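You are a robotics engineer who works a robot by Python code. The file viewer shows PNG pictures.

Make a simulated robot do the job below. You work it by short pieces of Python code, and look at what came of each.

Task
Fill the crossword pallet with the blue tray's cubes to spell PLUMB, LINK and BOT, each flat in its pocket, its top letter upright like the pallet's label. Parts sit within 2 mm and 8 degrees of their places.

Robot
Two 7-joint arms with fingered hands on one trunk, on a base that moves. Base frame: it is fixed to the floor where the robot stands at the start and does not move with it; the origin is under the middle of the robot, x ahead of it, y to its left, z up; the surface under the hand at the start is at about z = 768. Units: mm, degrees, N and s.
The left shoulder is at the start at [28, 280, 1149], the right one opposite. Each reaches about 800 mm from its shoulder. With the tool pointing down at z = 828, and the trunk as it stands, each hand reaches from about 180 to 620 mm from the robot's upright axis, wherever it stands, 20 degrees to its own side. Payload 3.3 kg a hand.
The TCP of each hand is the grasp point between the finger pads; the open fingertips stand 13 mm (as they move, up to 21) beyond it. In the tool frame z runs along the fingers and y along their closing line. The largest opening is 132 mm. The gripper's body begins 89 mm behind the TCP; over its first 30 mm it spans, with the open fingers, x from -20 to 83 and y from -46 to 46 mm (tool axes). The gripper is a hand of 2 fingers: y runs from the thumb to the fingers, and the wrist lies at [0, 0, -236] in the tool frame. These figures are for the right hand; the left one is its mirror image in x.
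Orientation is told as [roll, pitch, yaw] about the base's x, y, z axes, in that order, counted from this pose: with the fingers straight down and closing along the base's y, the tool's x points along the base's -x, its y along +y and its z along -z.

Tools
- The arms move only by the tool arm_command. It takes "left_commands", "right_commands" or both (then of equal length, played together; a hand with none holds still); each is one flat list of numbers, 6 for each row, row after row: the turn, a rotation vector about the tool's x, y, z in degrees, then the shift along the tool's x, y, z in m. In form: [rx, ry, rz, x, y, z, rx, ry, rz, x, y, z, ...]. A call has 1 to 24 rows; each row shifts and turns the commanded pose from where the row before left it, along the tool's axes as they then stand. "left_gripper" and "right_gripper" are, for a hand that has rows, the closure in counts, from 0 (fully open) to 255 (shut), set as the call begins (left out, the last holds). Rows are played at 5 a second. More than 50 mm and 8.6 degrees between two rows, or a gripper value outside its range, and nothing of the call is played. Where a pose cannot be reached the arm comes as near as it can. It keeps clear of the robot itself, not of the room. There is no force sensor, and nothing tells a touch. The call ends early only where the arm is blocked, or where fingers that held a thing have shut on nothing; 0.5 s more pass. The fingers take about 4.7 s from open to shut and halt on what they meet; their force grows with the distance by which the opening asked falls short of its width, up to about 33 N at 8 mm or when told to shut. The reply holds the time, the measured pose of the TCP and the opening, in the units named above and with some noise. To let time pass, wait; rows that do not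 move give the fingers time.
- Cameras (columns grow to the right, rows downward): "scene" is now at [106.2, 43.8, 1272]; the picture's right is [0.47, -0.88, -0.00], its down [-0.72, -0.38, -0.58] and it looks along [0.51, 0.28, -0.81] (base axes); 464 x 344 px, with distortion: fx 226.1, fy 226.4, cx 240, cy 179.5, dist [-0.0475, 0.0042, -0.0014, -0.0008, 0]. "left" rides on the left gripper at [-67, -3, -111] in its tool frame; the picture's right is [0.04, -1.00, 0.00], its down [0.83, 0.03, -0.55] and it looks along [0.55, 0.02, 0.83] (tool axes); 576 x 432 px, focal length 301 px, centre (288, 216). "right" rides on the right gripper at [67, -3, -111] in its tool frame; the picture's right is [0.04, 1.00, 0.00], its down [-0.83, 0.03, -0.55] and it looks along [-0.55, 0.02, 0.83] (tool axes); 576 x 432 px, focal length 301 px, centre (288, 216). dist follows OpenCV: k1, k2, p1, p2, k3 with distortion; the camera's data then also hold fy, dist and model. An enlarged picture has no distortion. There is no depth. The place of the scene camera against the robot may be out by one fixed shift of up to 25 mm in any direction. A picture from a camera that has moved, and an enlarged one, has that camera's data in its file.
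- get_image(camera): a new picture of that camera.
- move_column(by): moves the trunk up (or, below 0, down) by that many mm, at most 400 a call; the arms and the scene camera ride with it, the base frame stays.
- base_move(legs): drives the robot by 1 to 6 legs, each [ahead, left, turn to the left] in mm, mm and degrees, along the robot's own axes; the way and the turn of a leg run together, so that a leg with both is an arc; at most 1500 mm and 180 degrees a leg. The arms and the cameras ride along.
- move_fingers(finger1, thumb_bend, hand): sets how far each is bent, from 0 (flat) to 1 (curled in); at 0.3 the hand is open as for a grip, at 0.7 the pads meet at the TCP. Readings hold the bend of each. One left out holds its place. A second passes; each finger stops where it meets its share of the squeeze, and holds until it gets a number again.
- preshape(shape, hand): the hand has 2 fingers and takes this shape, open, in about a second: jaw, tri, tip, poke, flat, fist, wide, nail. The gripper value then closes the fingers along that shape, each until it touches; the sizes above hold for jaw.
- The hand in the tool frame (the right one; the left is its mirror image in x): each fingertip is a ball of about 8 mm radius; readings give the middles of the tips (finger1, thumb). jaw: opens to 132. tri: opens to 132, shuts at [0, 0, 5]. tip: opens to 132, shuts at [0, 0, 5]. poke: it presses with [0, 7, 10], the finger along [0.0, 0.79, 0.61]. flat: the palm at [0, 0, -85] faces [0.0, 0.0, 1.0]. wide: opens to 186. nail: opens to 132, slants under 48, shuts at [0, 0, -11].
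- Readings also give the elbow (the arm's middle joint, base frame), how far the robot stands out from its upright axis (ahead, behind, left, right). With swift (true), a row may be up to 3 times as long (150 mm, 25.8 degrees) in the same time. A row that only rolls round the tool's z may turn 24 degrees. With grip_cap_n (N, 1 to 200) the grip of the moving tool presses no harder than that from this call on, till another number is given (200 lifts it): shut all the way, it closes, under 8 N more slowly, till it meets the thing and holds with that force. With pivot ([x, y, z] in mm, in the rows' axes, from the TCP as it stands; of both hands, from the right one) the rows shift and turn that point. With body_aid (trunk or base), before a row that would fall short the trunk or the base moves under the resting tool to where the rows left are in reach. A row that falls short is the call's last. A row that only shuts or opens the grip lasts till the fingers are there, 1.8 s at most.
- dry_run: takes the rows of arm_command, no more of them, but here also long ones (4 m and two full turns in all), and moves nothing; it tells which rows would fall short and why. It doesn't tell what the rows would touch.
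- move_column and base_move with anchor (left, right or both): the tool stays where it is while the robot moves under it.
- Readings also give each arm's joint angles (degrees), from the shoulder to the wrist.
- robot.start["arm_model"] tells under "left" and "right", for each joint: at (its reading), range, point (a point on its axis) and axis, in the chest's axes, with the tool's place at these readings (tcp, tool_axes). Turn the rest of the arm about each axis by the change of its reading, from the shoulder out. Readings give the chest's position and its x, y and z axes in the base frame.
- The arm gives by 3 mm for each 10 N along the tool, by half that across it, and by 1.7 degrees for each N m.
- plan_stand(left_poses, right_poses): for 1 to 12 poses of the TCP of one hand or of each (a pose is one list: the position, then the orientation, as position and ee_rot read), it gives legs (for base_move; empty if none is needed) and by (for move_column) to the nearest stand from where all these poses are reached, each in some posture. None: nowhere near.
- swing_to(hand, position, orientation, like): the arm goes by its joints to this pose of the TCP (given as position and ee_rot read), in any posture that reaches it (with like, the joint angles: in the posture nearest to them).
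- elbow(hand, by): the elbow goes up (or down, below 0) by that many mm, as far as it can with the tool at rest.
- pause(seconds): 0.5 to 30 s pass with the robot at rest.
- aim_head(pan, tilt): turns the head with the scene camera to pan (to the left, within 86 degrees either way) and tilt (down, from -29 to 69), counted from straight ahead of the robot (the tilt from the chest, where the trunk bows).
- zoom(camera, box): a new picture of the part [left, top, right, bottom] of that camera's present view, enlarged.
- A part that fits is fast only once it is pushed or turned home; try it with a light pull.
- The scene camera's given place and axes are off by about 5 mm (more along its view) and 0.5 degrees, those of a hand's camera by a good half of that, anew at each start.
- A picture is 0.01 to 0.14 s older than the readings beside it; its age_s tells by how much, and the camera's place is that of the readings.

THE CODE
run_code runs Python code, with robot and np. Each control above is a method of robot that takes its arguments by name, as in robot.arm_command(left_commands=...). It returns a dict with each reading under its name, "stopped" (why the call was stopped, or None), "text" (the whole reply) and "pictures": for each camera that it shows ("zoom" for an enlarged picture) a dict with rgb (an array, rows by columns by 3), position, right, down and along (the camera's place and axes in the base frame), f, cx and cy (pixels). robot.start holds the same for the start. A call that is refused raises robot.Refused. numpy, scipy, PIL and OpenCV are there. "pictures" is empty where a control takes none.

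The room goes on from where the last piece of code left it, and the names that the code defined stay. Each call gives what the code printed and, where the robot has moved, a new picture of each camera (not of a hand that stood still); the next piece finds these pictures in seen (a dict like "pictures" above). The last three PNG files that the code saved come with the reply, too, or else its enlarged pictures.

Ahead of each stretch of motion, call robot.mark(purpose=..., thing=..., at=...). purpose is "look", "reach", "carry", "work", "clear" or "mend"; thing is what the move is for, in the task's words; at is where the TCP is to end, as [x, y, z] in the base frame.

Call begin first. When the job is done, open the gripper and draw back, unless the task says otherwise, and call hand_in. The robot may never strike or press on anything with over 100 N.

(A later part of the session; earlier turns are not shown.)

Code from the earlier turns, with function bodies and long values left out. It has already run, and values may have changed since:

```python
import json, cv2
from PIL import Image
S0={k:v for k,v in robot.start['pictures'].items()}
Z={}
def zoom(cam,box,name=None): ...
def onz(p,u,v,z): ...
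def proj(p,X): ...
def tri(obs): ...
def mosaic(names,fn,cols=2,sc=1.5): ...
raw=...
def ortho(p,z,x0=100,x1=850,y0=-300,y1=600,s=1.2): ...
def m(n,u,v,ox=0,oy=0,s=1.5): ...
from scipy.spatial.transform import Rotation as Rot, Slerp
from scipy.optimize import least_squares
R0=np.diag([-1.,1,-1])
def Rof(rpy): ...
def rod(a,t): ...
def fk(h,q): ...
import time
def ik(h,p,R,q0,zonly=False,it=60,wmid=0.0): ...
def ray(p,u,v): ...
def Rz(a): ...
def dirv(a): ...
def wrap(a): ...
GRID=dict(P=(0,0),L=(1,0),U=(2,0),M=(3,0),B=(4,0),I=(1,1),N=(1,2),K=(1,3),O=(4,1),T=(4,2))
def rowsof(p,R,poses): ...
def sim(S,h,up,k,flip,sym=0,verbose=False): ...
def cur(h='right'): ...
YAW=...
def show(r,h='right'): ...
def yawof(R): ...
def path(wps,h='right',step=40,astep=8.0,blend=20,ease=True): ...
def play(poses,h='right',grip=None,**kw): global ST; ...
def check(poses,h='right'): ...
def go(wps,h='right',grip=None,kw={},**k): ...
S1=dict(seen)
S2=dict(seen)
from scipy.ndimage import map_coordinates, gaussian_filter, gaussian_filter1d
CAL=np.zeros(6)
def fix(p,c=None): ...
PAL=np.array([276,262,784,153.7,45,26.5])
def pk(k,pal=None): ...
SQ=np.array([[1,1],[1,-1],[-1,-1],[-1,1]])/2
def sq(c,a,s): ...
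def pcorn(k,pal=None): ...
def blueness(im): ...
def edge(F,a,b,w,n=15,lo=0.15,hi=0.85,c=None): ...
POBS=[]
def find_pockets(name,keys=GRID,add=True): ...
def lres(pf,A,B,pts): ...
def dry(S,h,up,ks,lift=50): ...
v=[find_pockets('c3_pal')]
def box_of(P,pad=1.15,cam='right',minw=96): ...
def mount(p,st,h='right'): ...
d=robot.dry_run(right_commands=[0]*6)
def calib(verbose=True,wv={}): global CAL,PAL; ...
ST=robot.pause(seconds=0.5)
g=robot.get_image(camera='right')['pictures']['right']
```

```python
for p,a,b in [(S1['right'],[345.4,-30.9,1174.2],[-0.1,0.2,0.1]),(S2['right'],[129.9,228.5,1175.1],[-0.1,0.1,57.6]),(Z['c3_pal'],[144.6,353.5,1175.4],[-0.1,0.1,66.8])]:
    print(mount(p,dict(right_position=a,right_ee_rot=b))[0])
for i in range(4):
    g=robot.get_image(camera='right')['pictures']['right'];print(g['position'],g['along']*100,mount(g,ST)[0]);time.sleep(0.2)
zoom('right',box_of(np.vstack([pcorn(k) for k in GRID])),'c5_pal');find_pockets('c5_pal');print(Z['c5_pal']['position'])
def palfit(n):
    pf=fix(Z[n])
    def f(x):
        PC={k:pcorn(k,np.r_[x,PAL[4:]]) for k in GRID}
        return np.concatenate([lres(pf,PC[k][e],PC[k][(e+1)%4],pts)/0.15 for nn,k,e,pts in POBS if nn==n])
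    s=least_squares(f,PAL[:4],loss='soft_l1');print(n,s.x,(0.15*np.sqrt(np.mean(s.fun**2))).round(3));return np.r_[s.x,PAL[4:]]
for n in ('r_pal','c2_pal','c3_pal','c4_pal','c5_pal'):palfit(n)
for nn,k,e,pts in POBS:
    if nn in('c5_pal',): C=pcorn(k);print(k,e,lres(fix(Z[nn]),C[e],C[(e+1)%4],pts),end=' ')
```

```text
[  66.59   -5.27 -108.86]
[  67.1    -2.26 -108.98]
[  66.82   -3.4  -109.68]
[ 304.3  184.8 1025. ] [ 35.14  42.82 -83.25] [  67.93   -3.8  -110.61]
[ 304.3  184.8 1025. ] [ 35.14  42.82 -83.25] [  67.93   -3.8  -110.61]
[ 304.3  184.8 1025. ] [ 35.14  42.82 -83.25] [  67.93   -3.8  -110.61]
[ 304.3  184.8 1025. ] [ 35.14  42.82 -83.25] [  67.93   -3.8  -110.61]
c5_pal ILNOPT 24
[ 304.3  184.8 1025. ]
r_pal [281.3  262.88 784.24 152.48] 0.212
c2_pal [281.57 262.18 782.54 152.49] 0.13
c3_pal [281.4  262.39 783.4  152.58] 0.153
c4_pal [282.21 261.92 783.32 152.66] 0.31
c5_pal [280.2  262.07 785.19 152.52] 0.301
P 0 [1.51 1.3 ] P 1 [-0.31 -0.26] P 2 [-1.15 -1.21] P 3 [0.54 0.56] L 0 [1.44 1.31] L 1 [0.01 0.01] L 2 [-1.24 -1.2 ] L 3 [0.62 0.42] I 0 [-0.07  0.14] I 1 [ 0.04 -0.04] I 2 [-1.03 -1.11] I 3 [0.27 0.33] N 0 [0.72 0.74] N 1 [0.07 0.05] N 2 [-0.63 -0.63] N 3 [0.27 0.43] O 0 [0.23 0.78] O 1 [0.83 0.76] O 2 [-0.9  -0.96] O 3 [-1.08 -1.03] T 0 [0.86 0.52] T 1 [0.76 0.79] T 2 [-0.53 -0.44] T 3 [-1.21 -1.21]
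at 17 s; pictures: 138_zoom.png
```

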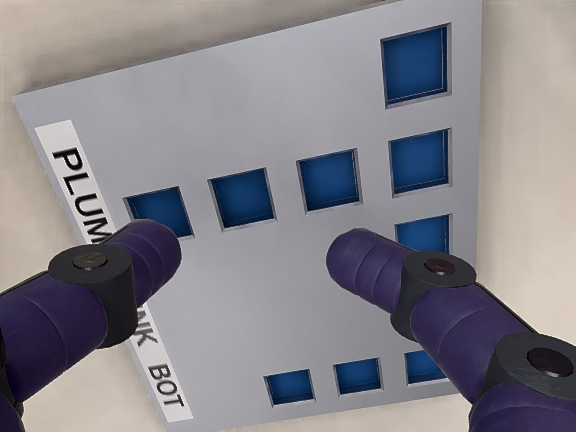

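```python
MP=np.array([67.,-3.3,-110.3])
ms=[mount(p,dict(right_position=[0,0,0],right_ee_rot=b))[1] for p,b in [(S0['right'],[-0.1,.1,.1]),(S1['right'],[-0.1,0.2,0.1]),(S2['right'],[-0.1,0.1,57.6]),(Z['c3_pal'],[-0.1,0.1,66.8]),(Z['c4_pal'],[.1,.1,48.2]),(Z['c5_pal'],[.1,0,48.2])]]
MR=Rot.from_matrix(ms).mean().as_matrix();print([Rot.from_matrix(MR.T@a).as_rotvec(degrees=True) for a in ms])
def intool(p): return dict(p,position=MP,right=MR[:,0],down=MR[:,1],along=MR[:,2])
def calib(verbose=True,extra=None):
    global CAL,PAL,DV
    names=sorted(set(o[0] for o in POBS))
    def f(x):
        PF={n:fix(Z[n],x[:6]+x[12+6*i:18+6*i]) for i,n in enumerate(names)};PC={k:pcorn(k,x[6:12]) for k in GRID}
        r=[lres(PF[n],PC[k][e],PC[k][(e+1)%4],pts)/0.15 for n,k,e,pts in POBS]
        return np.concatenate(r+[x[:3]/0.35,x[3:6]/3]+[x[12+6*i:18+6*i]/np.array([.1,.1,.1,.9,.9,.9]) for i,n in enumerate(names)]+([extra(x[:6])] if extra else []))
    def loss(z):
        n=2*len(POBS);t=1+z;rho=np.array([2*(t**.5-1),t**-.5,-.5*t**-1.5]);rho[:,n:]=np.array([z[n:],np.ones(len(z)-n),np.zeros(len(z)-n)]);return rho
    s=least_squares(f,np.r_[CAL,PAL,np.zeros(6*len(names))],loss=loss);x=s.x;CAL=x[:6];PAL=x[6:12]
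    sd=np.sqrt(np.diag(np.linalg.inv(s.jac.T@s.jac)));DV={n:x[12+6*i:18+6*i] for i,n in enumerate(names)}
    print('CAL',CAL,sd[:6],'\nPAL',PAL,sd[6:12],'rms',(0.15*np.sqrt(np.mean(s.fun[:2*len(POBS)]**2))).round(3))
    if verbose:
        for n in names:print(n,DV[n])
calib()
for nn,k,e,pts in POBS:
    if nn in('c5_pal',): C=pcorn(k);print(k,e,lres(fix(Z[nn],CAL+DV[nn]),C[e],C[(e+1)%4],pts),end=' ')
def circ(pf,c,r):
    d=c-pf['position'];L=np.linalg.norm(d);d/=L;a=np.cross(d,[0,1,0.1]);a/=np.linalg.norm(a);b=np.cross(d,a);t=np.linspace(0,2*np.pi,60)
    return proj(pf,c+r/np.sqrt(1-r*r/L/L)*(np.cos(t)[:,None]*a+np.sin(t)[:,None]*b))
def poly(im,C,col,s=2,closed=True): cv2.polylines(im,[(C*s*16-8).astype(np.int32)],closed,col,1,cv2.LINE_AA,4)
def big(n,s=2): return cv2.resize(Z[n]['rgb'],None,fx=s,fy=s,interpolation=cv2.INTER_CUBIC)
zoom('right',[190,125,380,267],'fing2')
im=big('fing2')
for c,col in [(np.zeros(6),(255,0,0)),(CAL,(0,255,0))]:
    for t in ([0,26.3,5.3],[0,-27.2,5.0]): poly(im,circ(fix(intool(Z['fing2']),c),np.array(t,float),8.3),col)
Image.fromarray(im).save('a.png')
pf=fix(intool(Z['fing']))
for u,v in [(158,272),(1003,281),(57,285),(262,265),(1093,295),(915,275)]:
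    o,d=ray(pf,u/2,v/2);print((o+d*(10-o[0])/d[0]).round(1))
```

```text
[array([0.05, 0.07, 0.17]), array([-0.05, -0.05, -0.02]), array([0.12, 0.01, 0.08]), array([ 0.04,  0.04, -0.08]), array([-0.08, -0.07, -0.14]), array([-0.07, -0.01, -0.01])]
CAL [ 0.06 -0.23  0.2  -0.88  2.28  1.54] [0.06 0.14 0.2  1.47 1.97 2.6 ] 
PAL [278.62 261.27 785.33 152.66  43.89  26.43] [1.6  1.59 3.23 0.23 0.13 0.08] rms 0.214
c2_pal [-0.06  0.02 -0.04 -0.24  0.23 -0.37]
c3_pal [-0.03  0.05  0.09 -0.67 -0.09 -0.36]
c4_pal [ 0.07  0.04  0.13  1.34  0.38 -1.33]
c5_pal [ 0.06  0.01 -0.03  0.12  0.45  0.84]
r_pal [-0.05 -0.04 -0.08 -0.35 -0.61  0.84]
r_pk [ 0.   -0.09 -0.05 -0.28 -0.15  0.52]
P 0 [ 0.11 -0.04] P 1 [0.05 0.09] P 2 [0.04 0.03] P 3 [-0.02 -0.01] L 0 [ 0.04 -0.05] L 1 [0.04 0.03] L 2 [-0.05  0.02] L 3 [0.4 0.2] I 0 [-1.15 -0.9 ] I 1 [ 0.06 -0.03] I 2 [-0.16 -0.2 ] I 3 [0.07 0.12] N 0 [-0.04  0.01] N 1 [0.07 0.05] N 2 [-0.09 -0.06] N 3 [0.07 0.23] O 0 [-0.82 -0.25] O 1 [-0.01 -0.1 ] O 2 [-0.09 -0.12] O 3 [-0.37 -0.33] T 0 [ 0.17 -0.13] T 1 [-0.12 -0.1 ] T 2 [-0.09  0.02] T 3 [-0.47 -0.47] [ 10.  -37.6 -17.5]
[ 10.   36.5 -14.4]
[ 10.  -45.3 -20.2]
[ 10.  -29.1 -15.8]
[ 10.   43.9 -16.4]
[ 10.   28.8 -13.8]
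at 17 s; pictures: a.png
```

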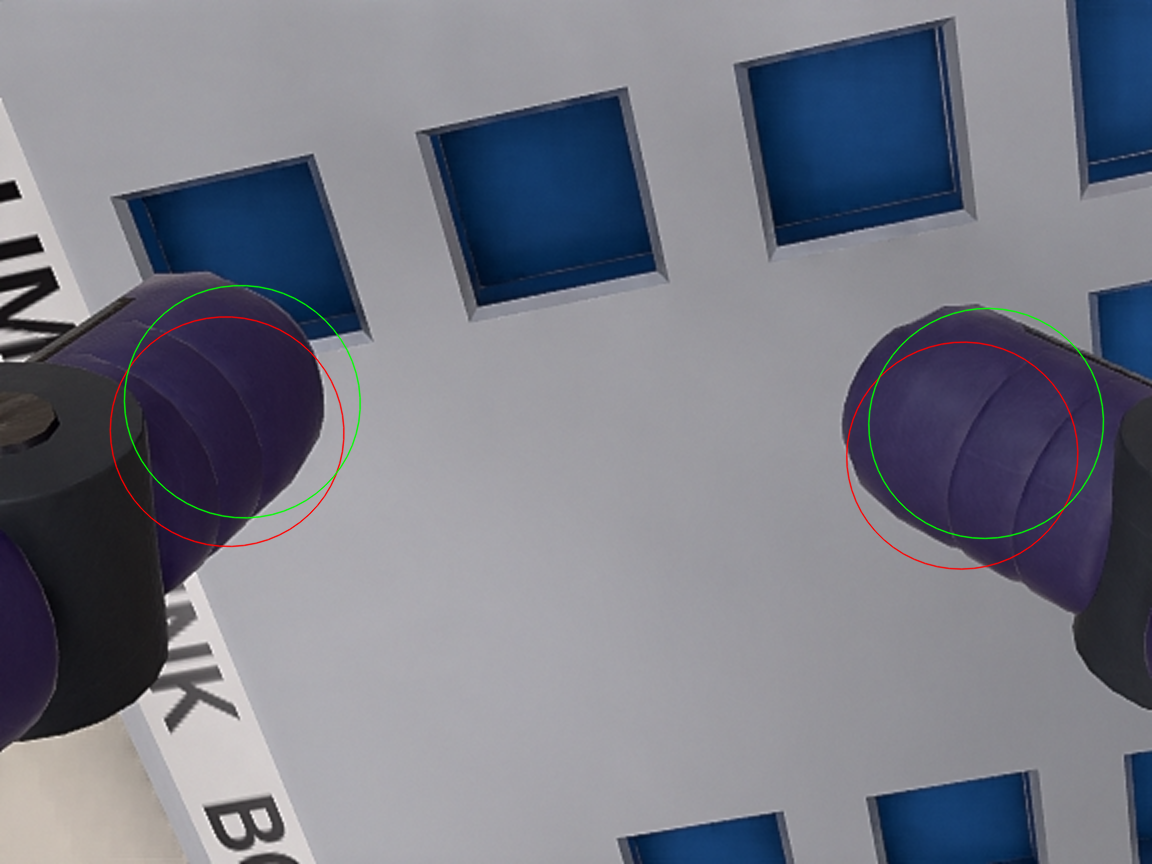

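```python
def blueness(im):
    f=im.astype('f4');F=(f[...,2]-f[...,0])/(f[...,2]+f[...,0]+20)
    F[(f[...,1]<f[...,0]+2)]=np.minimum(F[(f[...,1]<f[...,0]+2)],0.22)
    return cv2.morphologyEx(F,cv2.MORPH_CLOSE,cv2.getStructuringElement(cv2.MORPH_ELLIPSE,(7,7)))
for n in ('r_pal','r_pk','c2_pal','c3_pal','c4_pal','c5_pal'):find_pockets(n)
TIP=[(intool(Z['fing2']),np.array([0,-27.3,5.]),np.array([(210,273),(255,290),(290,320),(312,355),(324,395),(322,430),(305,465)])/2),
     (intool(Z['fing2']),np.array([0,26.3,5.3]),np.array([(985,307),(945,306),(900,325),(868,355),(848,390),(842,425),(848,455),(862,478),(895,510)])/2)]
for p in (S0['right'],S2['right']):
    G=-p['rgb'][...,1].astype(float)
    for c,t,an in [((113.7,184.6),[0,-74.7,5.],range(-100,11,12)),((455.3,199.5),[0,74,5.1],range(-190,-79,12))]:
        pts=[]
        for a in an:
            s=np.arange(14,27,.1);P=np.array(c)+s[:,None]*dirv(a)[:2];v=map_coordinates(G,[P[:,1]-.5,P[:,0]-.5],order=1);pts.append(P[(-gaussian_filter1d(v,6,order=1,mode='nearest')).argmax()])
        TIP.append((intool(p),np.array(t),np.array(pts)))
def tipres(c,full=False):
    out=[]
    for p,t,pts in TIP:
        pf=fix(p,c);out.append(np.array([np.linalg.norm(np.cross(t-o,d)) for o,d in (ray(pf,*q) for q in pts)]))
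    if full: return out
    r=np.concatenate(out);return np.r_[(r-r.mean())/0.8,(r.mean()-8.4)/0.4]
calib(extra=tipres);print(*tipres(CAL,True),sep='\n')
# cube fit
CS=25.0
def cverts(x,s=None):
    s=CS if s is None else s
    R=Rot.from_euler('zxy',[x[3],x[4] if len(x)>4 else 0,x[5] if len(x)>4 else 0],degrees=True).as_matrix()
    return x[:3]+np.array([[i*s,j*s,k*s] for k in (.5,-.5) for i,j in SQ])@R.T
for k,(n,ox,c) in raw.items():
    P=np.array([onz(fix(Z[n],CAL+DV['r_pal']),(u-ox)/1.5,v/1.5,795) for u,v in c]);print(k,P.mean(0),np.mean([np.linalg.norm(P[i]-P[i-1]) for i in range(4)]).round(2))
zoom('right',[0,0,140,105],'c5_L')
mosaic(['c5_L'],'a.png',1,2)
```

```text
r_pal IKLNPT 24
r_pk KN 8
c2_pal BIKLMNOPTU 40
c3_pal BIKLMNOPTU 40
c4_pal ILNOPT 24
c5_pal ILNOPT 24
CAL [ 0.08 -0.07 -0.06  1.14  2.57  2.15] [0.06 0.09 0.09 0.25 0.28 0.59] 
PAL [277.11 263.13 784.82 152.97  43.91  26.43] [0.54 0.57 1.18 0.11 0.1  0.06] rms 0.172
c2_pal [-0.06  0.   -0.05 -0.66  0.05 -0.41]
c3_pal [-0.02  0.04  0.08 -0.59 -0.1  -0.34]
c4_pal [ 0.07  0.04  0.12  1.45  0.66 -1.18]
c5_pal [ 0.05  0.01 -0.02  0.25  0.64  0.98]
r_pal [-0.04 -0.04 -0.07 -0.48 -0.82  0.69]
r_pk [ 0.02 -0.09 -0.06 -0.39 -0.24  0.39]
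[8.73 8.3  8.01 7.97 8.22 8.4  8.4 ]
[8.45 8.32 7.98 7.83 7.92 7.99 7.91 7.68 7.6 ]
[8.5  8.1  8.06 8.   8.02 8.08 8.07 8.11 8.09 8.03]
[8.37 8.32 8.41 8.42 8.22 8.19 8.08 8.   7.86 8.04]
[8.5  8.15 8.06 8.   8.02 8.08 8.11 8.07 8.02 8.03]
[8.37 8.32 8.37 8.38 8.22 8.19 8.08 8.   7.9  8.08]
T [457.29 -48.84 795.  ] 24.44
U [445.34  25.62 795.  ] 24.59
M [510.29 -40.58 795.  ] 24.64
L [440.5   89.55 795.  ] 24.37
P [553.68  80.42 795.  ] 24.41
N [597.52  31.92 795.  ] 24.54
O [703.18 -19.69 795.  ] 24.65
K [744.33   2.8  795.  ] 24.79
B [649.74 189.91 795.  ] 24.04
I [707.4  157.25 795.  ] 26.28
at 17 s; pictures: a.png
```

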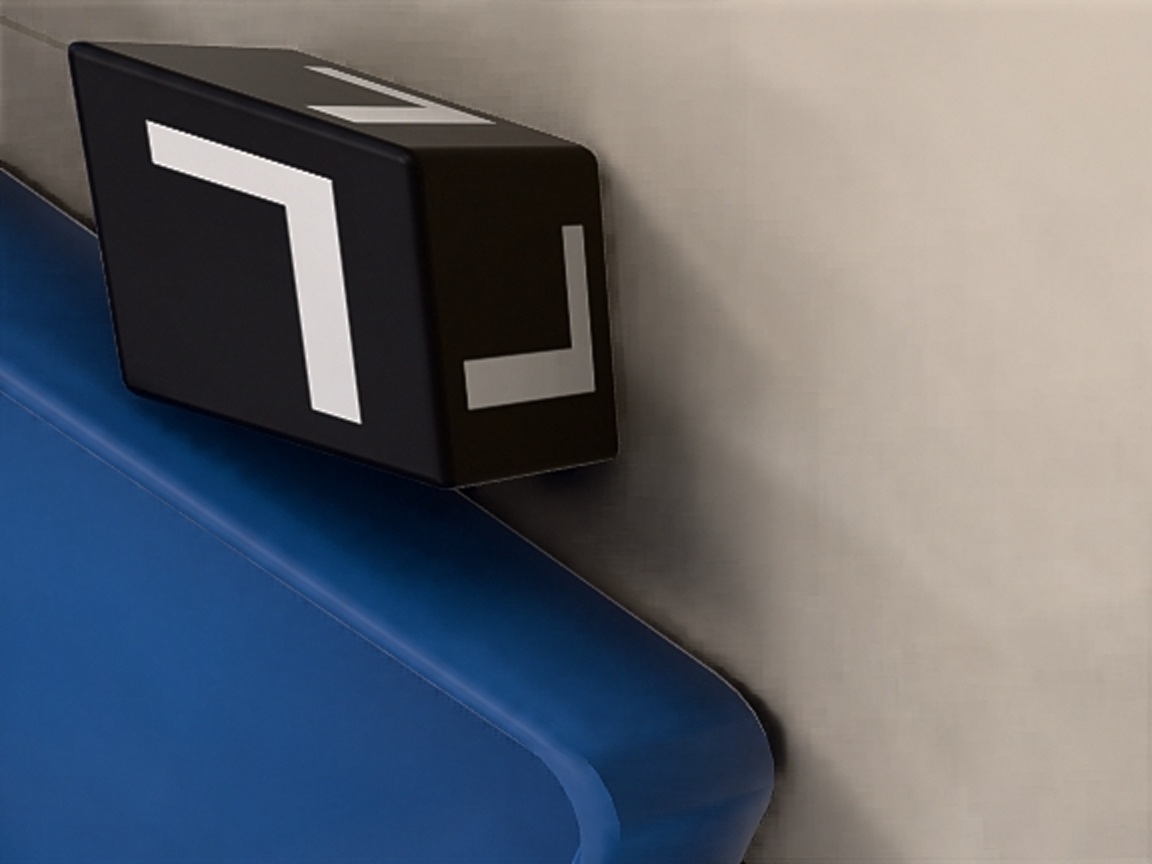

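```python
from scipy.spatial import ConvexHull
RR=0.8
def fingermask(p,tips):
    pf=fix(intool(p));M=np.zeros(p['rgb'].shape[:2],'u1')
    for t in tips:
        t=np.array(t,float);s=np.sign(t[1])
        for a,b,r1 in [(t,t+[0,s*11,-21],9.2),(t+[0,s*11,-21],t+[0,s*24,-52],12)]:
            cv2.fillConvexPoly(M,cv2.convexHull(np.vstack([circ(pf,a,r1),circ(pf,b,r1+1)]).astype(np.int32)),1)
    return M
def fitcube(pf,x0,sig,mask=None,ws=(4,2,1),size=None,col=(0,255,0),quiet=False):
    """x=[x,y,z,yaw,rx,ry] of the cube's centre; sig: prior widths"""
    F=-np.log(gaussian_filter(pf['rgb'].max(2).astype(float),0.8)+25);x0=np.array(x0,float);x=x0.copy();sig=np.array(sig,float);s=(size or CS)-2*RR
    for w in ws:
        V=cverts(x,s);C=proj(pf,V);H=ConvexHull(C).vertices;c=C.mean(0);ppm=pf['f']/((x[:3]-pf['position'])@pf['along']);obs=[]
        for i,j in zip(H,np.roll(H,-1)):
            t=C[j]-C[i];n=np.array([t[1],-t[0]])/np.linalg.norm(t);n*=np.sign(n@(C[i]-c))
            E=edge(F,C[i]+n*RR*ppm,C[j]+n*RR*ppm,max(w*ppm,3),n=24,lo=.05,hi=.95,c=c)
            if mask is not None and len(E): E=E[mask[E[:,1].astype(int),E[:,0].astype(int)]==0]
            E=E[(E[:,3]-E[:,4]>0.12)&(E[:,3]>-np.log(25+110))]
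            if len(E)>2: obs.append((i,j,E[:,:2]))
        def f(x):
            V=cverts(x,s);return np.concatenate([(lres(pf,V[i],V[j],P)-RR)/0.2 for i,j,P in obs]+[3*(x-x0)/sig])
        N=sum(len(o[2]) for o in obs)
        def loss(z):
            t=1+z;rho=np.array([np.log(t),1/t,-1/t**2]) if w<3 else np.array([2*(t**.5-1),t**-.5,-.5*t**-1.5]);rho[:,N:]=np.array([z[N:],np.ones(6),np.zeros(6)]);return rho
        r=least_squares(f,x,loss=loss);x=r.x
    im=cv2.resize(pf['rgb'],None,fx=1.5,fy=1.5,interpolation=cv2.INTER_CUBIC);C=proj(pf,cverts(x,s+2*RR))
    poly(im,C[:4],col,1.5);poly(im,C[ConvexHull(C).vertices],col,1.5)
    for o in obs:
        for q in o[2]: cv2.circle(im,(int(q[0]*1.5),int(q[1]*1.5)),1,(255,0,0),-1)
    if not quiet: print('cube',x,'n',N,'med res',(0.2*np.median(np.abs(r.fun[:N]))).round(3))
    return x,im
x1,i1=fitcube(fix(Z['c5_L'],CAL+DV['c5_pal']),[440.5,90,781.5,33,0,0],[10,10,10,10,.1,.1])
x2,i2=fitcube(fix(Z['r_LP'],CAL+DV['r_pal']),[440.5,90,781.5,33,0,0],[10,10,.3,10,.1,.1])
x3,i3=fitcube(fix(Z['c2_UL'],CAL+DV['c2_pal']),[440.5,90,781.5,33,0,0],[10,10,.3,10,.1,.1])
PF=[fix(Z['c5_L'],CAL+DV['c5_pal']),fix(Z['r_LP'],CAL+DV['r_pal']),fix(Z['c2_UL'],CAL+DV['c2_pal'])]
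XL=tri([(p,*proj(p,x[:3])[0]) for p,x in zip(PF,(x1,x2,x3))]);print(XL)
def plane(p,a,b):
    o,d1=ray(p,*a);_,d2=ray(p,*b);n=np.cross(d1,d2);n/=np.linalg.norm(n);return n,n@o
for nm,a,b,c,d in [('inner rim',(0,397),(520,745),(0,412),(626,343)),('foot',(0,165),(720,680),(0,335),(606,268))]:
    n1,d1=plane(PF[0],np.array(a)/2,np.array(b)/2);n2,d2=plane(PF[1],np.array(c)/1.5,np.array(d)/1.5)
    for y in (60,110):
        X=np.linalg.solve([n1,n2,[0,1,0]],[d1,d2,y]);print(nm,X,(X-XL[0])@dirv(9.5))
mosaic([i1,i2],'a.png',2,1)
```

```text
cube [442.15  88.92 780.2   33.48   0.     0.  ] n 129 med res 0.033
cube [441.35  89.98 781.43  34.26   0.03   0.01] n 144 med res 0.118
cube [441.59  90.06 781.41  33.14  -0.    -0.01] n 143 med res 0.123
(array([441.1 ,  89.89, 782.1 ]), [0.2, 0.1, 0.3])
inner rim [460.65  60.   809.28] 14.3442785355307
inner rim [455.38 110.   803.14] 17.400803099473677
foot [462.67  60.   774.34] 16.33252190840948
foot [454.87 110.   773.61] 16.897097000266136
at 17 s; pictures: a.png
```

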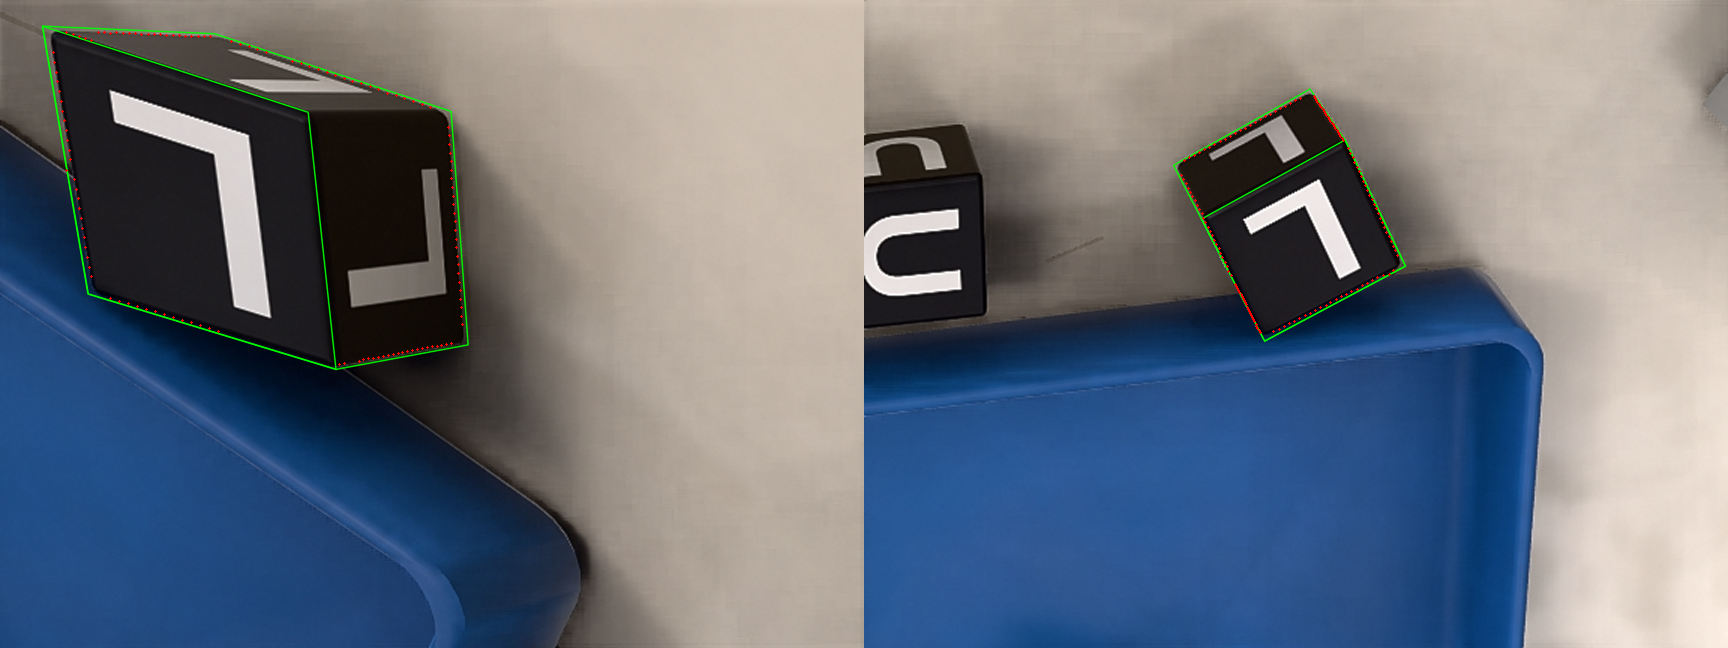

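```python
EP=np.array([346.9,237.7,914.]);ER=Rof([0.1,0.05,48.2])
_cur=cur
def cur(h='right'): return (EP.copy(),ER.copy()) if h=='right' else _cur(h)
def readpose():
    g=robot.get_image(camera='right')['pictures']['right'];Rc=Rot.from_matrix(np.array([g['right'],g['down'],g['along']]).T@MR.T).as_matrix()
    R=Rot.from_matrix([Rc,Rof(ST['right_ee_rot'])]).mean().as_matrix()
    return (np.array(ST['right_position'])+g['position']-R@MP)/2,R
def play(poses,h='right',grip=None,gain=0.3,**kw):
    global ST,EP,ER
    rows=rowsof(EP,ER,poses)
    for i in range(0,len(rows),144):
        a={'right_commands':rows[i:i+144],**kw}
        if grip is not None:a['right_gripper']=int(grip)
        ST=robot.arm_command(**a)
        if ST['stopped']:
            print(ST['text']);EP,ER=readpose();raise RuntimeError(ST['stopped'])
    p,R=readpose();dp=p-poses[-1][0];dr=Rot.from_matrix(R@poses[-1][1].T).as_rotvec(degrees=True)
    EP=poses[-1][0]+gain*dp;ER=Rot.from_rotvec(gain*dr,degrees=True).as_matrix()@poses[-1][1]
    print('t',ST['time_s'],'aim',np.array(poses[-1][0]),round(yawof(poses[-1][1]),1),'off',dp,dr,'w',ST['right_grip_width'],ST['right_fingertips'],'\n   q',ST['right_joint angles'],'elbow',ST['right_elbow'],'chest z',ST['chest position'][2])
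    return ST
def here(p): return dict(p,position=EP+ER@MP,right=ER@MR[:,0],down=ER@MR[:,1],along=ER@MR[:,2])
CX={k:np.array([x,y,781.5+(2.5 if k in 'PN' else 0),u,0,0]) for k,(x,y,u) in dict(T=(457.8,-48.8,193),U=(445.8,25.8,98.6),M=(510.8,-40.6,2),L=(441.2,89.8,33.5),P=(553,80.2,-106.4),N=(596.8,31.8,-99.5),O=(704,-19.7,92.4),K=(745.2,2.8,15.5),B=(650.6,190.4,-21.9),I=(708.5,157.6,12)).items()}
def lookcube(k,sz=0.5):
    p=zoom('right',box_of(cverts(CX[k]),pad=1.9),'h_'+k);mk=fingermask(p,ST['right_fingertips'])
    x,im=fitcube(fix(here(p)),CX[k],[10,10,sz,10,.1,.1],mk)
    fitcube(fix(here(p)),x,[10,10,10,10,.1,.1],mk,ws=(1.5,1))
    CX[k]=x;Image.fromarray(im).save('a.png');return x
robot.mark(purpose='reach',thing='cube L',at=[437.5,87.3,792])
go([(CX['L'][:3]-4.5*dirv(33.5)+[0,0,42],33.5)],grip=190)
lookcube('L')
```

```text
7 rows
t 19.5 aim [437.45  87.32 823.5 ] 33.5 off [-0.74  0.04  2.42] [ 0.26 -0.18  0.09] w 33.4 [[0.2, 24.7, 5.2], [-0.4, -25.0, 5.2]] 
   q [97.1, 77.1, -124.3, 132.9, -67.3, -18.3, 85.0] elbow [536.9, -66.8, 1213.8] chest z 1218.7
cube [443.28  89.92 781.32  34.33  -0.    -0.  ] n 121 med res 0.084
cube [444.07  90.19 778.59  33.32   0.    -0.  ] n 122 med res 0.145
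at 20 s; pictures: scene, right, a.png
```

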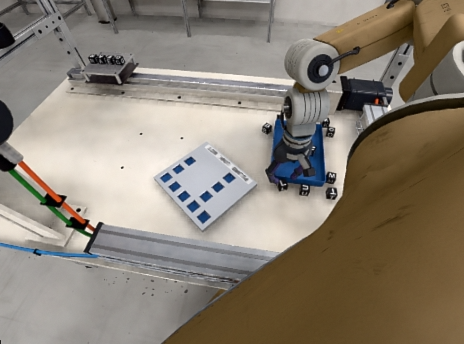

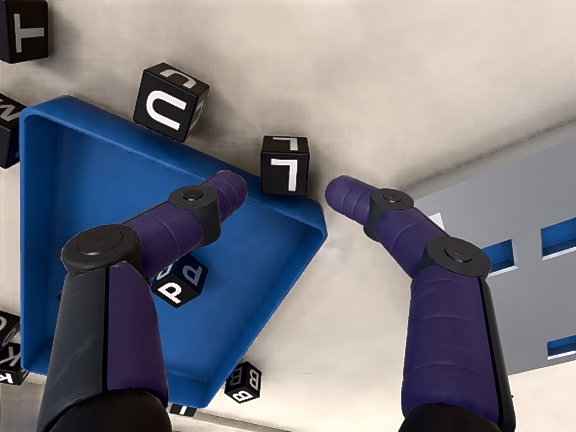

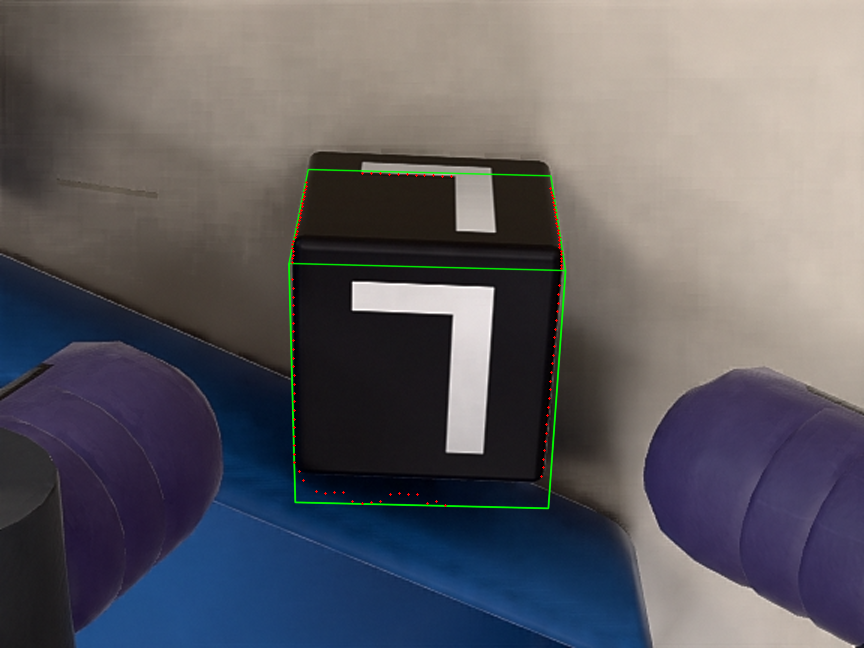

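```python
def darkmap(im,ppm):
    f=cv2.GaussianBlur(im.astype('f4'),(0,0),0.8);V=f.max(2)+2*np.maximum(f[...,2]-f[...,0]-10,0)
    d=int(5.5*ppm)|1
    V=cv2.morphologyEx(V,cv2.MORPH_OPEN,cv2.getStructuringElement(cv2.MORPH_ELLIPSE,(d,d)))
    return -np.sqrt(V+5)
RR=1.0
def fitcube(pf,x0,sig,mask=None,ws=(4,2,1),size=None,col=(0,255,0),quiet=False,toponly=False):
    x0=np.array(x0,float);x=x0.copy();sig=np.array(sig,float);s=(size or CS)-2*RR
    ppm=pf['f']/((x[:3]-pf['position'])@pf['along']);F=darkmap(pf['rgb'],ppm)
    for w in ws:
        V=cverts(x,s);C=proj(pf,V);H=ConvexHull(C).vertices;c=C.mean(0);obs=[]
        for i,j in zip(H,np.roll(H,-1)):
            if toponly and min(i,j)>3: continue
            t=C[j]-C[i];n=np.array([t[1],-t[0]])/np.linalg.norm(t);n*=np.sign(n@(C[i]-c))
            lo,hi=(.05,.95) if not toponly else (.45 if i>3 else .05,.55 if j>3 else .95)
            E=edge(F,C[i]+n*RR*ppm,C[j]+n*RR*ppm,max(w*ppm,3),n=int(np.clip(np.linalg.norm(t)/ppm*1.3*(hi-lo),6,30)),lo=lo,hi=hi,c=c)
            if mask is not None and len(E): E=E[mask[E[:,1].astype(int),E[:,0].astype(int)]==0]
            E=E[(E[:,3]-E[:,4]>0.7)&(E[:,3]>-11)]
            if len(E)>2: obs.append((i,j,E[:,:2]))
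        def f(x):
            V=cverts(x,s);return np.concatenate([(lres(pf,V[i],V[j],P)-RR)/0.2 for i,j,P in obs]+[3*(x-x0)/sig])
        N=sum(len(o[2]) for o in obs)
        def loss(z):
            t=1+z;rho=np.array([np.log(t),1/t,-1/t**2]) if w<3 else np.array([2*(t**.5-1),t**-.5,-.5*t**-1.5]);rho[:,N:]=np.array([z[N:],np.ones(6),np.zeros(6)]);return rho
        r=least_squares(f,x,loss=loss);x=r.x
    im=cv2.resize(pf['rgb'],None,fx=1.5,fy=1.5,interpolation=cv2.INTER_CUBIC);C=proj(pf,cverts(x,s+2*RR))
    poly(im,C[:4],col,1.5);poly(im,C[ConvexHull(C).vertices],col,1.5)
    for o in obs:
        for q in o[2]: cv2.circle(im,(int(q[0]*1.5),int(q[1]*1.5)),1,(255,0,0),-1)
    if not quiet: print('cube',x,'n',N,'med res',(0.2*np.median(np.abs(r.fun[:N]))).round(3))
    return x,im
CX['L']=np.array([441.2,89.8,781.5,33.5,0,0]);lookcube('L');print(EP)
pf=fix(here(Z['h_L']))
for nm,z,pts in [('foot',770,[(10,258),(285,378)]),('rim in',799,[(215,503),(570,647)]),('rim in',802,[(215,503),(570,647)])]:
    print(nm,z,[((onz(pf,u/1.5,v/1.5,z)-CX['L'][:3])@dirv(9.5)).round(1) for u,v in pts])
```

```text
cube [441.61  88.87 781.16  33.69   0.    -0.  ] n 124 med res 0.191
cube [442.69  89.3  777.97  33.33  -0.     0.  ] n 117 med res 0.056
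[437.23  87.33 824.23]
foot 770 [np.float64(18.1), np.float64(18.0)]
rim in 799 [np.float64(18.9), np.float64(18.6)]
rim in 802 [np.float64(17.1), np.float64(16.8)]
at 20 s; pictures: a.png
```

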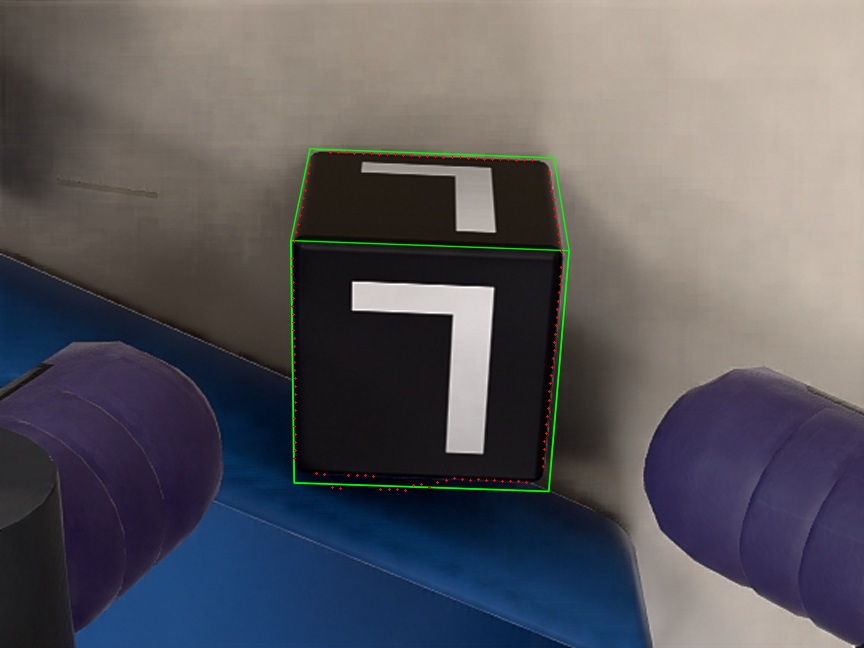

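```python
CS=24.6
def grasp(k,yaw,off=(0,0),dz=9.3,cap=14):
    x=CX[k];p=np.array([x[0]+off[0],x[1]+off[1],x[2]+dz])
    robot.mark(purpose='reach',thing='cube '+k,at=[float(v) for v in p])
    go([(p,yaw)],step=14)
    play([cur()],grip=255,grip_cap_n=cap)
def inhand(name,x0=None,size=None,sig=(5,5,5,8,4,8),toponly=False):
    """cube in the upright hand frame (tool frame turned so that z is up, x away from the camera)"""
    if name not in Z: zoom('right',[205,110,369,233],name)
    p=Z[name];pf=fix(dict(p,position=R0@MP,right=R0@MR[:,0],down=R0@MR[:,1],along=R0@MR[:,2]))
    return fitcube(pf,x0,sig,fingermask(p,ST['right_fingertips']),size=size,toponly=toponly)
grasp('L',33.4,off=-4.0*dirv(33.5))
HX,im=inhand('g_L',[4,0,-9.3,0,0,0]);Image.fromarray(im).save('a.png')
```

```text
5 rows
t 20.9 aim [438.27  86.66 790.46] 33.4 off [-1.09  0.    2.96] [-0.05 -0.07 -0.01] w 33.6 [[0.2, 24.7, 5.2], [-0.4, -25.0, 5.2]] 
   q [86.5, 75.2, -121.5, 127.3, -60.8, -22.0, 80.2] elbow [534.9, -61.2, 1196.8] chest z 1218.7
t 22.2 aim [437.94  86.66 791.34] 33.4 off [-0.85 -0.11  2.07] [ 0.01 -0.01 -0.01] w 20.8 [[0.0, 18.4, 5.5], [-0.7, -18.5, 4.2]] 
   q [86.5, 75.2, -121.5, 127.3, -60.7, -22.0, 80.2] elbow [534.9, -61.2, 1196.8] chest z 1218.7
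cube [  5.49  -0.12 -11.13   0.46   0.22   0.1 ] n 58 med res 0.017
at 22 s; pictures: scene, right, a.png
```

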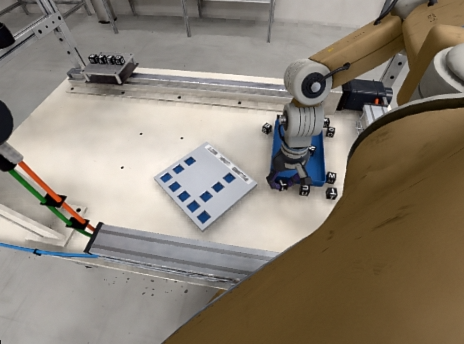

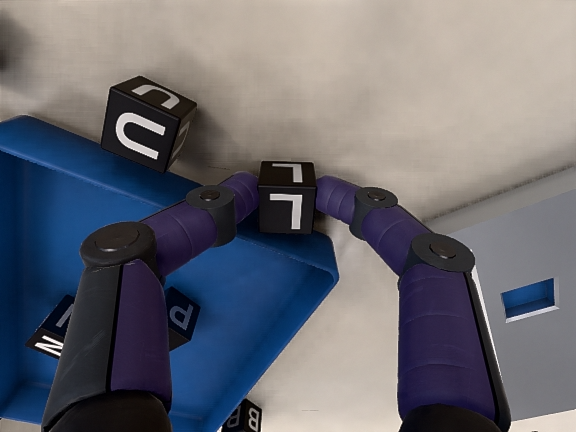

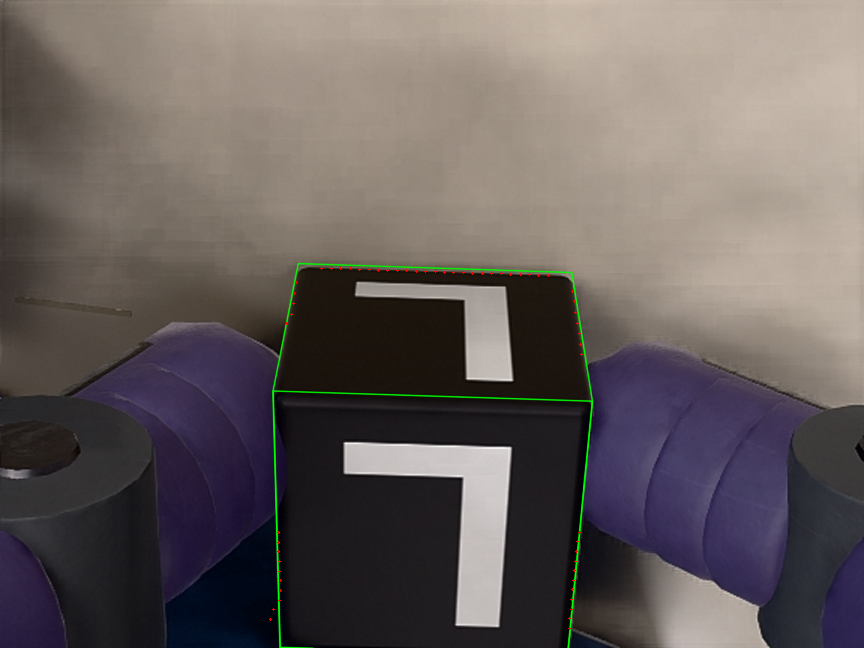

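```python
HB=[205,135,369,258]
def inhand(name,x0=None,size=None,sig=(5,5,5,8,4,8),toponly=False,new=True,ws=(4,2,1)):
    if new: zoom('right',HB,name)
    p=Z[name];pf=fix(dict(p,position=R0@MP,right=R0@MR[:,0],down=R0@MR[:,1],along=R0@MR[:,2]))
    return fitcube(pf,x0,sig,fingermask(p,ST['right_fingertips']),size=size,toponly=toponly,ws=ws)
HX,im=inhand('g_L',HX);Image.fromarray(im).save('a.png')
EP=np.array([437.2,86.6,793.2])
def carry(k,lift=38,away=(0,0),hover=8,via=[],top=24):
    p,R=cur();y0=yawof(R);y0=YAW[k][0]+wrap(y0-YAW[k][0]);y1=YAW[k][1]+PAL[3]-153.7-HX[3]
    t=pk(k)+[0,0,hover+CS/2]-Rz(y1)@HX[:3]
    robot.mark(purpose='carry',thing='cube '+k,at=[float(v) for v in t-[0,0,hover+8]])
    go([(p+[away[0],away[1],lift],y0)]+via+[(t+[0,0,top],y1),(t,y1)],blend=14,kw=dict(gain=0.8))
def lookpal(k,keys=None):
    global HX
    free=[q for q in GRID if q not in DONE]
    Z['p_'+k]=robot.get_image(camera='right')['pictures']['right']
    HX,im=inhand('c_'+k,HX);Image.fromarray(im).save('b.png')
DONE=[]
carry('L',away=-2.5*dirv(9.5),top=14);lookpal('L')
```

```text
cube [  5.67  -0.12 -10.85   0.44   0.25   2.88] n 89 med res 0.029
18 rows
t 26.3 aim [302.04 299.52 815.97] 152.5 off [-0.22  0.68 -2.83] [ 0.08 -0.24 -0.33] w 20.8 [[0.0, 18.4, 5.5], [-0.7, -18.5, 4.2]] 
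   q [91.3, 22.7, -115.4, 101.8, -65.2, -5.3, -7.4] elbow [437.2, 183.3, 1209.1] chest z 1219.4
cube [  5.3   -0.19 -10.33   0.38  -0.18   1.58] n 91 med res 0.008
at 26 s; pictures: scene, right, a.png, b.png
```

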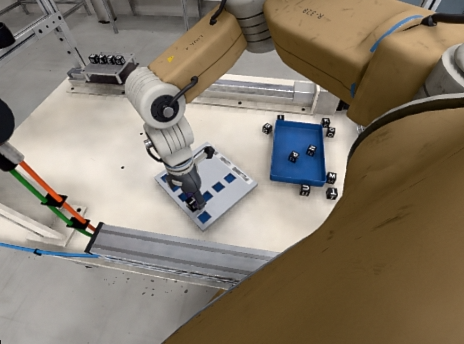

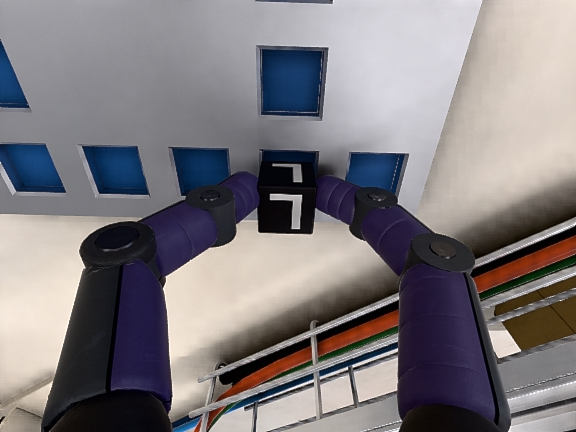

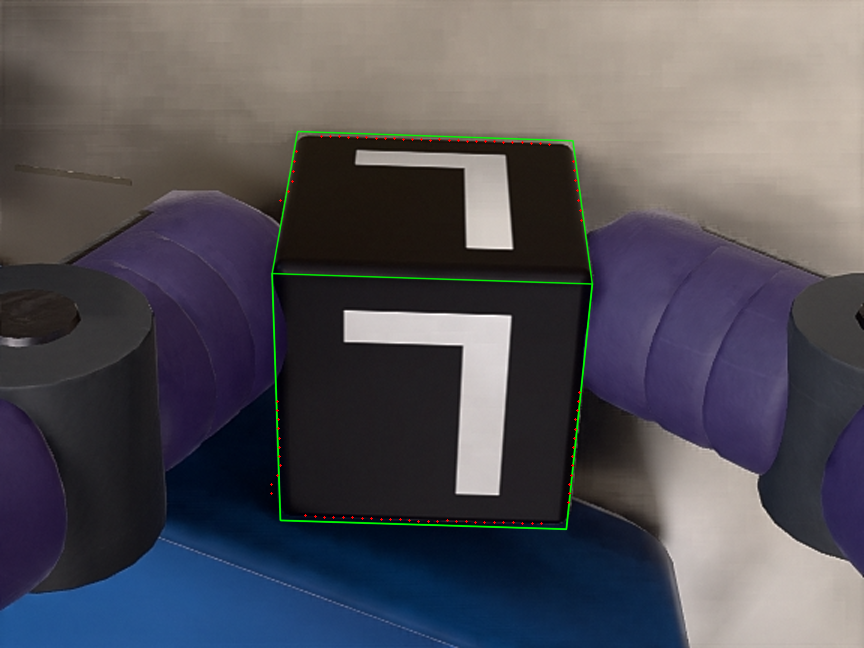

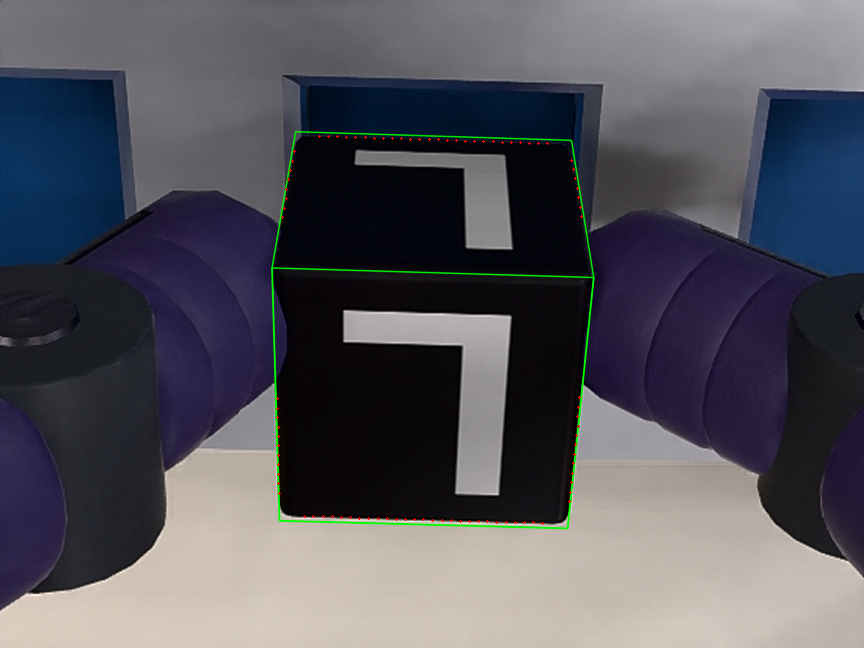

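```python
def hullmask(M,C,grow=0):
    T=np.zeros_like(M);cv2.fillConvexPoly(T,cv2.convexHull(np.clip(C,-3000,3000).astype(np.int32)),1)
    if grow:T=cv2.dilate(T,np.ones((2*int(grow)+1,)*2,'u1'))
    M|=T
def heldverts(): return (ER@R0@cverts(HX).T).T+EP
def fitpal(k,held=True,new=True,sig=(5,5,5,2,.15,.15)):
    free=[q for q in GRID if q not in DONE]
    if new:
        full=fix(here(robot.get_image(camera='right')['pictures']['right']));VW[k]=[]
        for q in sorted(free,key=lambda q:np.linalg.norm(pk(q)-pk(k))):
            c=proj(full,pk(q))[0]
            if 0<c[0]<576 and 0<c[1]<432 and len(VW[k])<6: zoom('right',box_of(pcorn(q),pad=1.6),'p_%s_%s'%(k,q));VW[k].append(q)
    c0=pk(k)
    def T(x,P): return Rot.from_euler('xyz',[x[4],x[5],x[3]],degrees=True).apply(P-c0)+c0+x[:3]
    x=np.zeros(6);D={}
    for q in VW[k]:
        p=Z['p_%s_%s'%(k,q)];pf=fix(here(p));ppm=pf['f']/((pk(q)-pf['position'])@pf['along']);M=fingermask(p,ST['right_fingertips'])
        M=cv2.dilate(M,np.ones((int(2*ppm),)*2,'u1'))
        if held:hullmask(M,proj(pf,heldverts()),0.3*ppm)
        f=cv2.GaussianBlur(p['rgb'].astype('f4'),(0,0),0.7);F=(f[...,2]-f[...,0])/(f[...,2]+f[...,0]+8)
        F=cv2.morphologyEx(F,cv2.MORPH_CLOSE,cv2.getStructuringElement(cv2.MORPH_ELLIPSE,(9,9)))
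        D[q]=(pf,ppm,M,np.clip(F,0.25,0.55))
    for w in (4,1.5,0.8):
        obs=[]
        for q,(pf,ppm,M,F) in D.items():
            M=M.copy()
            for d in DONE: hullmask(M,proj(pf,T(x,cverts(np.r_[pk(d)+[0,0,4.3],PAL[3],0,0]))),w*ppm)
            C=proj(pf,T(x,pcorn(q)))
            for e in range(4):
                E=edge(F,C[e],C[(e+1)%4],w*ppm,n=40,lo=.04,hi=.96,c=C.mean(0))
                E=E[(E[:,3]-E[:,4]>0.12)&(M[E[:,1].astype(int),E[:,0].astype(int)]==0)]
                if len(E)>1: obs.append((q,e,E[:,:2]))
        N=sum(len(o[2]) for o in obs)
        def f(x):
            PC={q:T(x,pcorn(q)) for q in D}
            return np.concatenate([lres(D[q][0],PC[q][e],PC[q][(e+1)%4],P)/0.15 for q,e,P in obs]+[3*x/np.array(sig)])
        def loss(z):
            t=1+z;rho=np.array([np.log(t),1/t,-1/t**2]) if w<1 else np.array([2*(t**.5-1),t**-.5,-.5*t**-1.5]);rho[:,N:]=np.array([z[N:],np.ones(6),np.zeros(6)]);return rho
        r=least_squares(f,x,loss=loss);x=r.x
    ims=[]
    for q,(pf,*_) in D.items():
        im=pf['rgb'].copy();poly(im,proj(pf,T(x,pcorn(q))),(255,255,0),1)
        for o in obs:
            if o[0]==q:
                for a in o[2]: cv2.circle(im,(int(a[0]),int(a[1])),1,(255,0,0),-1)
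        ims.append(im)
    mosaic(ims,'a.png',3,1)
    print('pallet shift',x,'n',N,'med',(0.15*np.median(np.abs(r.fun[:N]))).round(3))
    c=c0+x[:3]
    if held:
        cc=heldverts().mean(0);print('pocket - cube (hand frame)',(ER@R0).T@(c-cc),'yaw err',round(wrap(PAL[3]+x[3]-153.7+YAW[k][1]-yawof(ER)-HX[3]),2))
    return c,PAL[3]+x[3]
VW={}
TG=fitpal('L');fitpal('L',new=False,sig=(5,5,5,2,2,2))
for s in (24,24.3,24.6,25): inhand('c_L',HX*[1,1,1,1,0,0],size=s,sig=(5,5,5,8,.3,.3),new=False)
```

```text
pallet shift [ 0.36 -0.44 -0.39  0.04 -0.02 -0.02] n 707 med 0.027
pocket - cube (hand frame) [ -0.49   0.79 -18.93] yaw err 0.38
pallet shift [ 0.36 -0.44 -0.39  0.05 -0.06 -0.09] n 707 med 0.023
pocket - cube (hand frame) [ -0.49   0.8  -18.93] yaw err 0.38
cube [ 3.28 -0.22 -6.91  0.47 -0.01  0.04] n 90 med res 0.048
cube [ 4.13 -0.2  -8.38  0.47 -0.01  0.03] n 90 med res 0.043
cube [ 4.95 -0.18 -9.82  0.48 -0.01  0.03] n 90 med res 0.048
cube [  6.08  -0.15 -11.78   0.47  -0.01   0.03] n 90 med res 0.046
at 26 s; pictures: a.png
```

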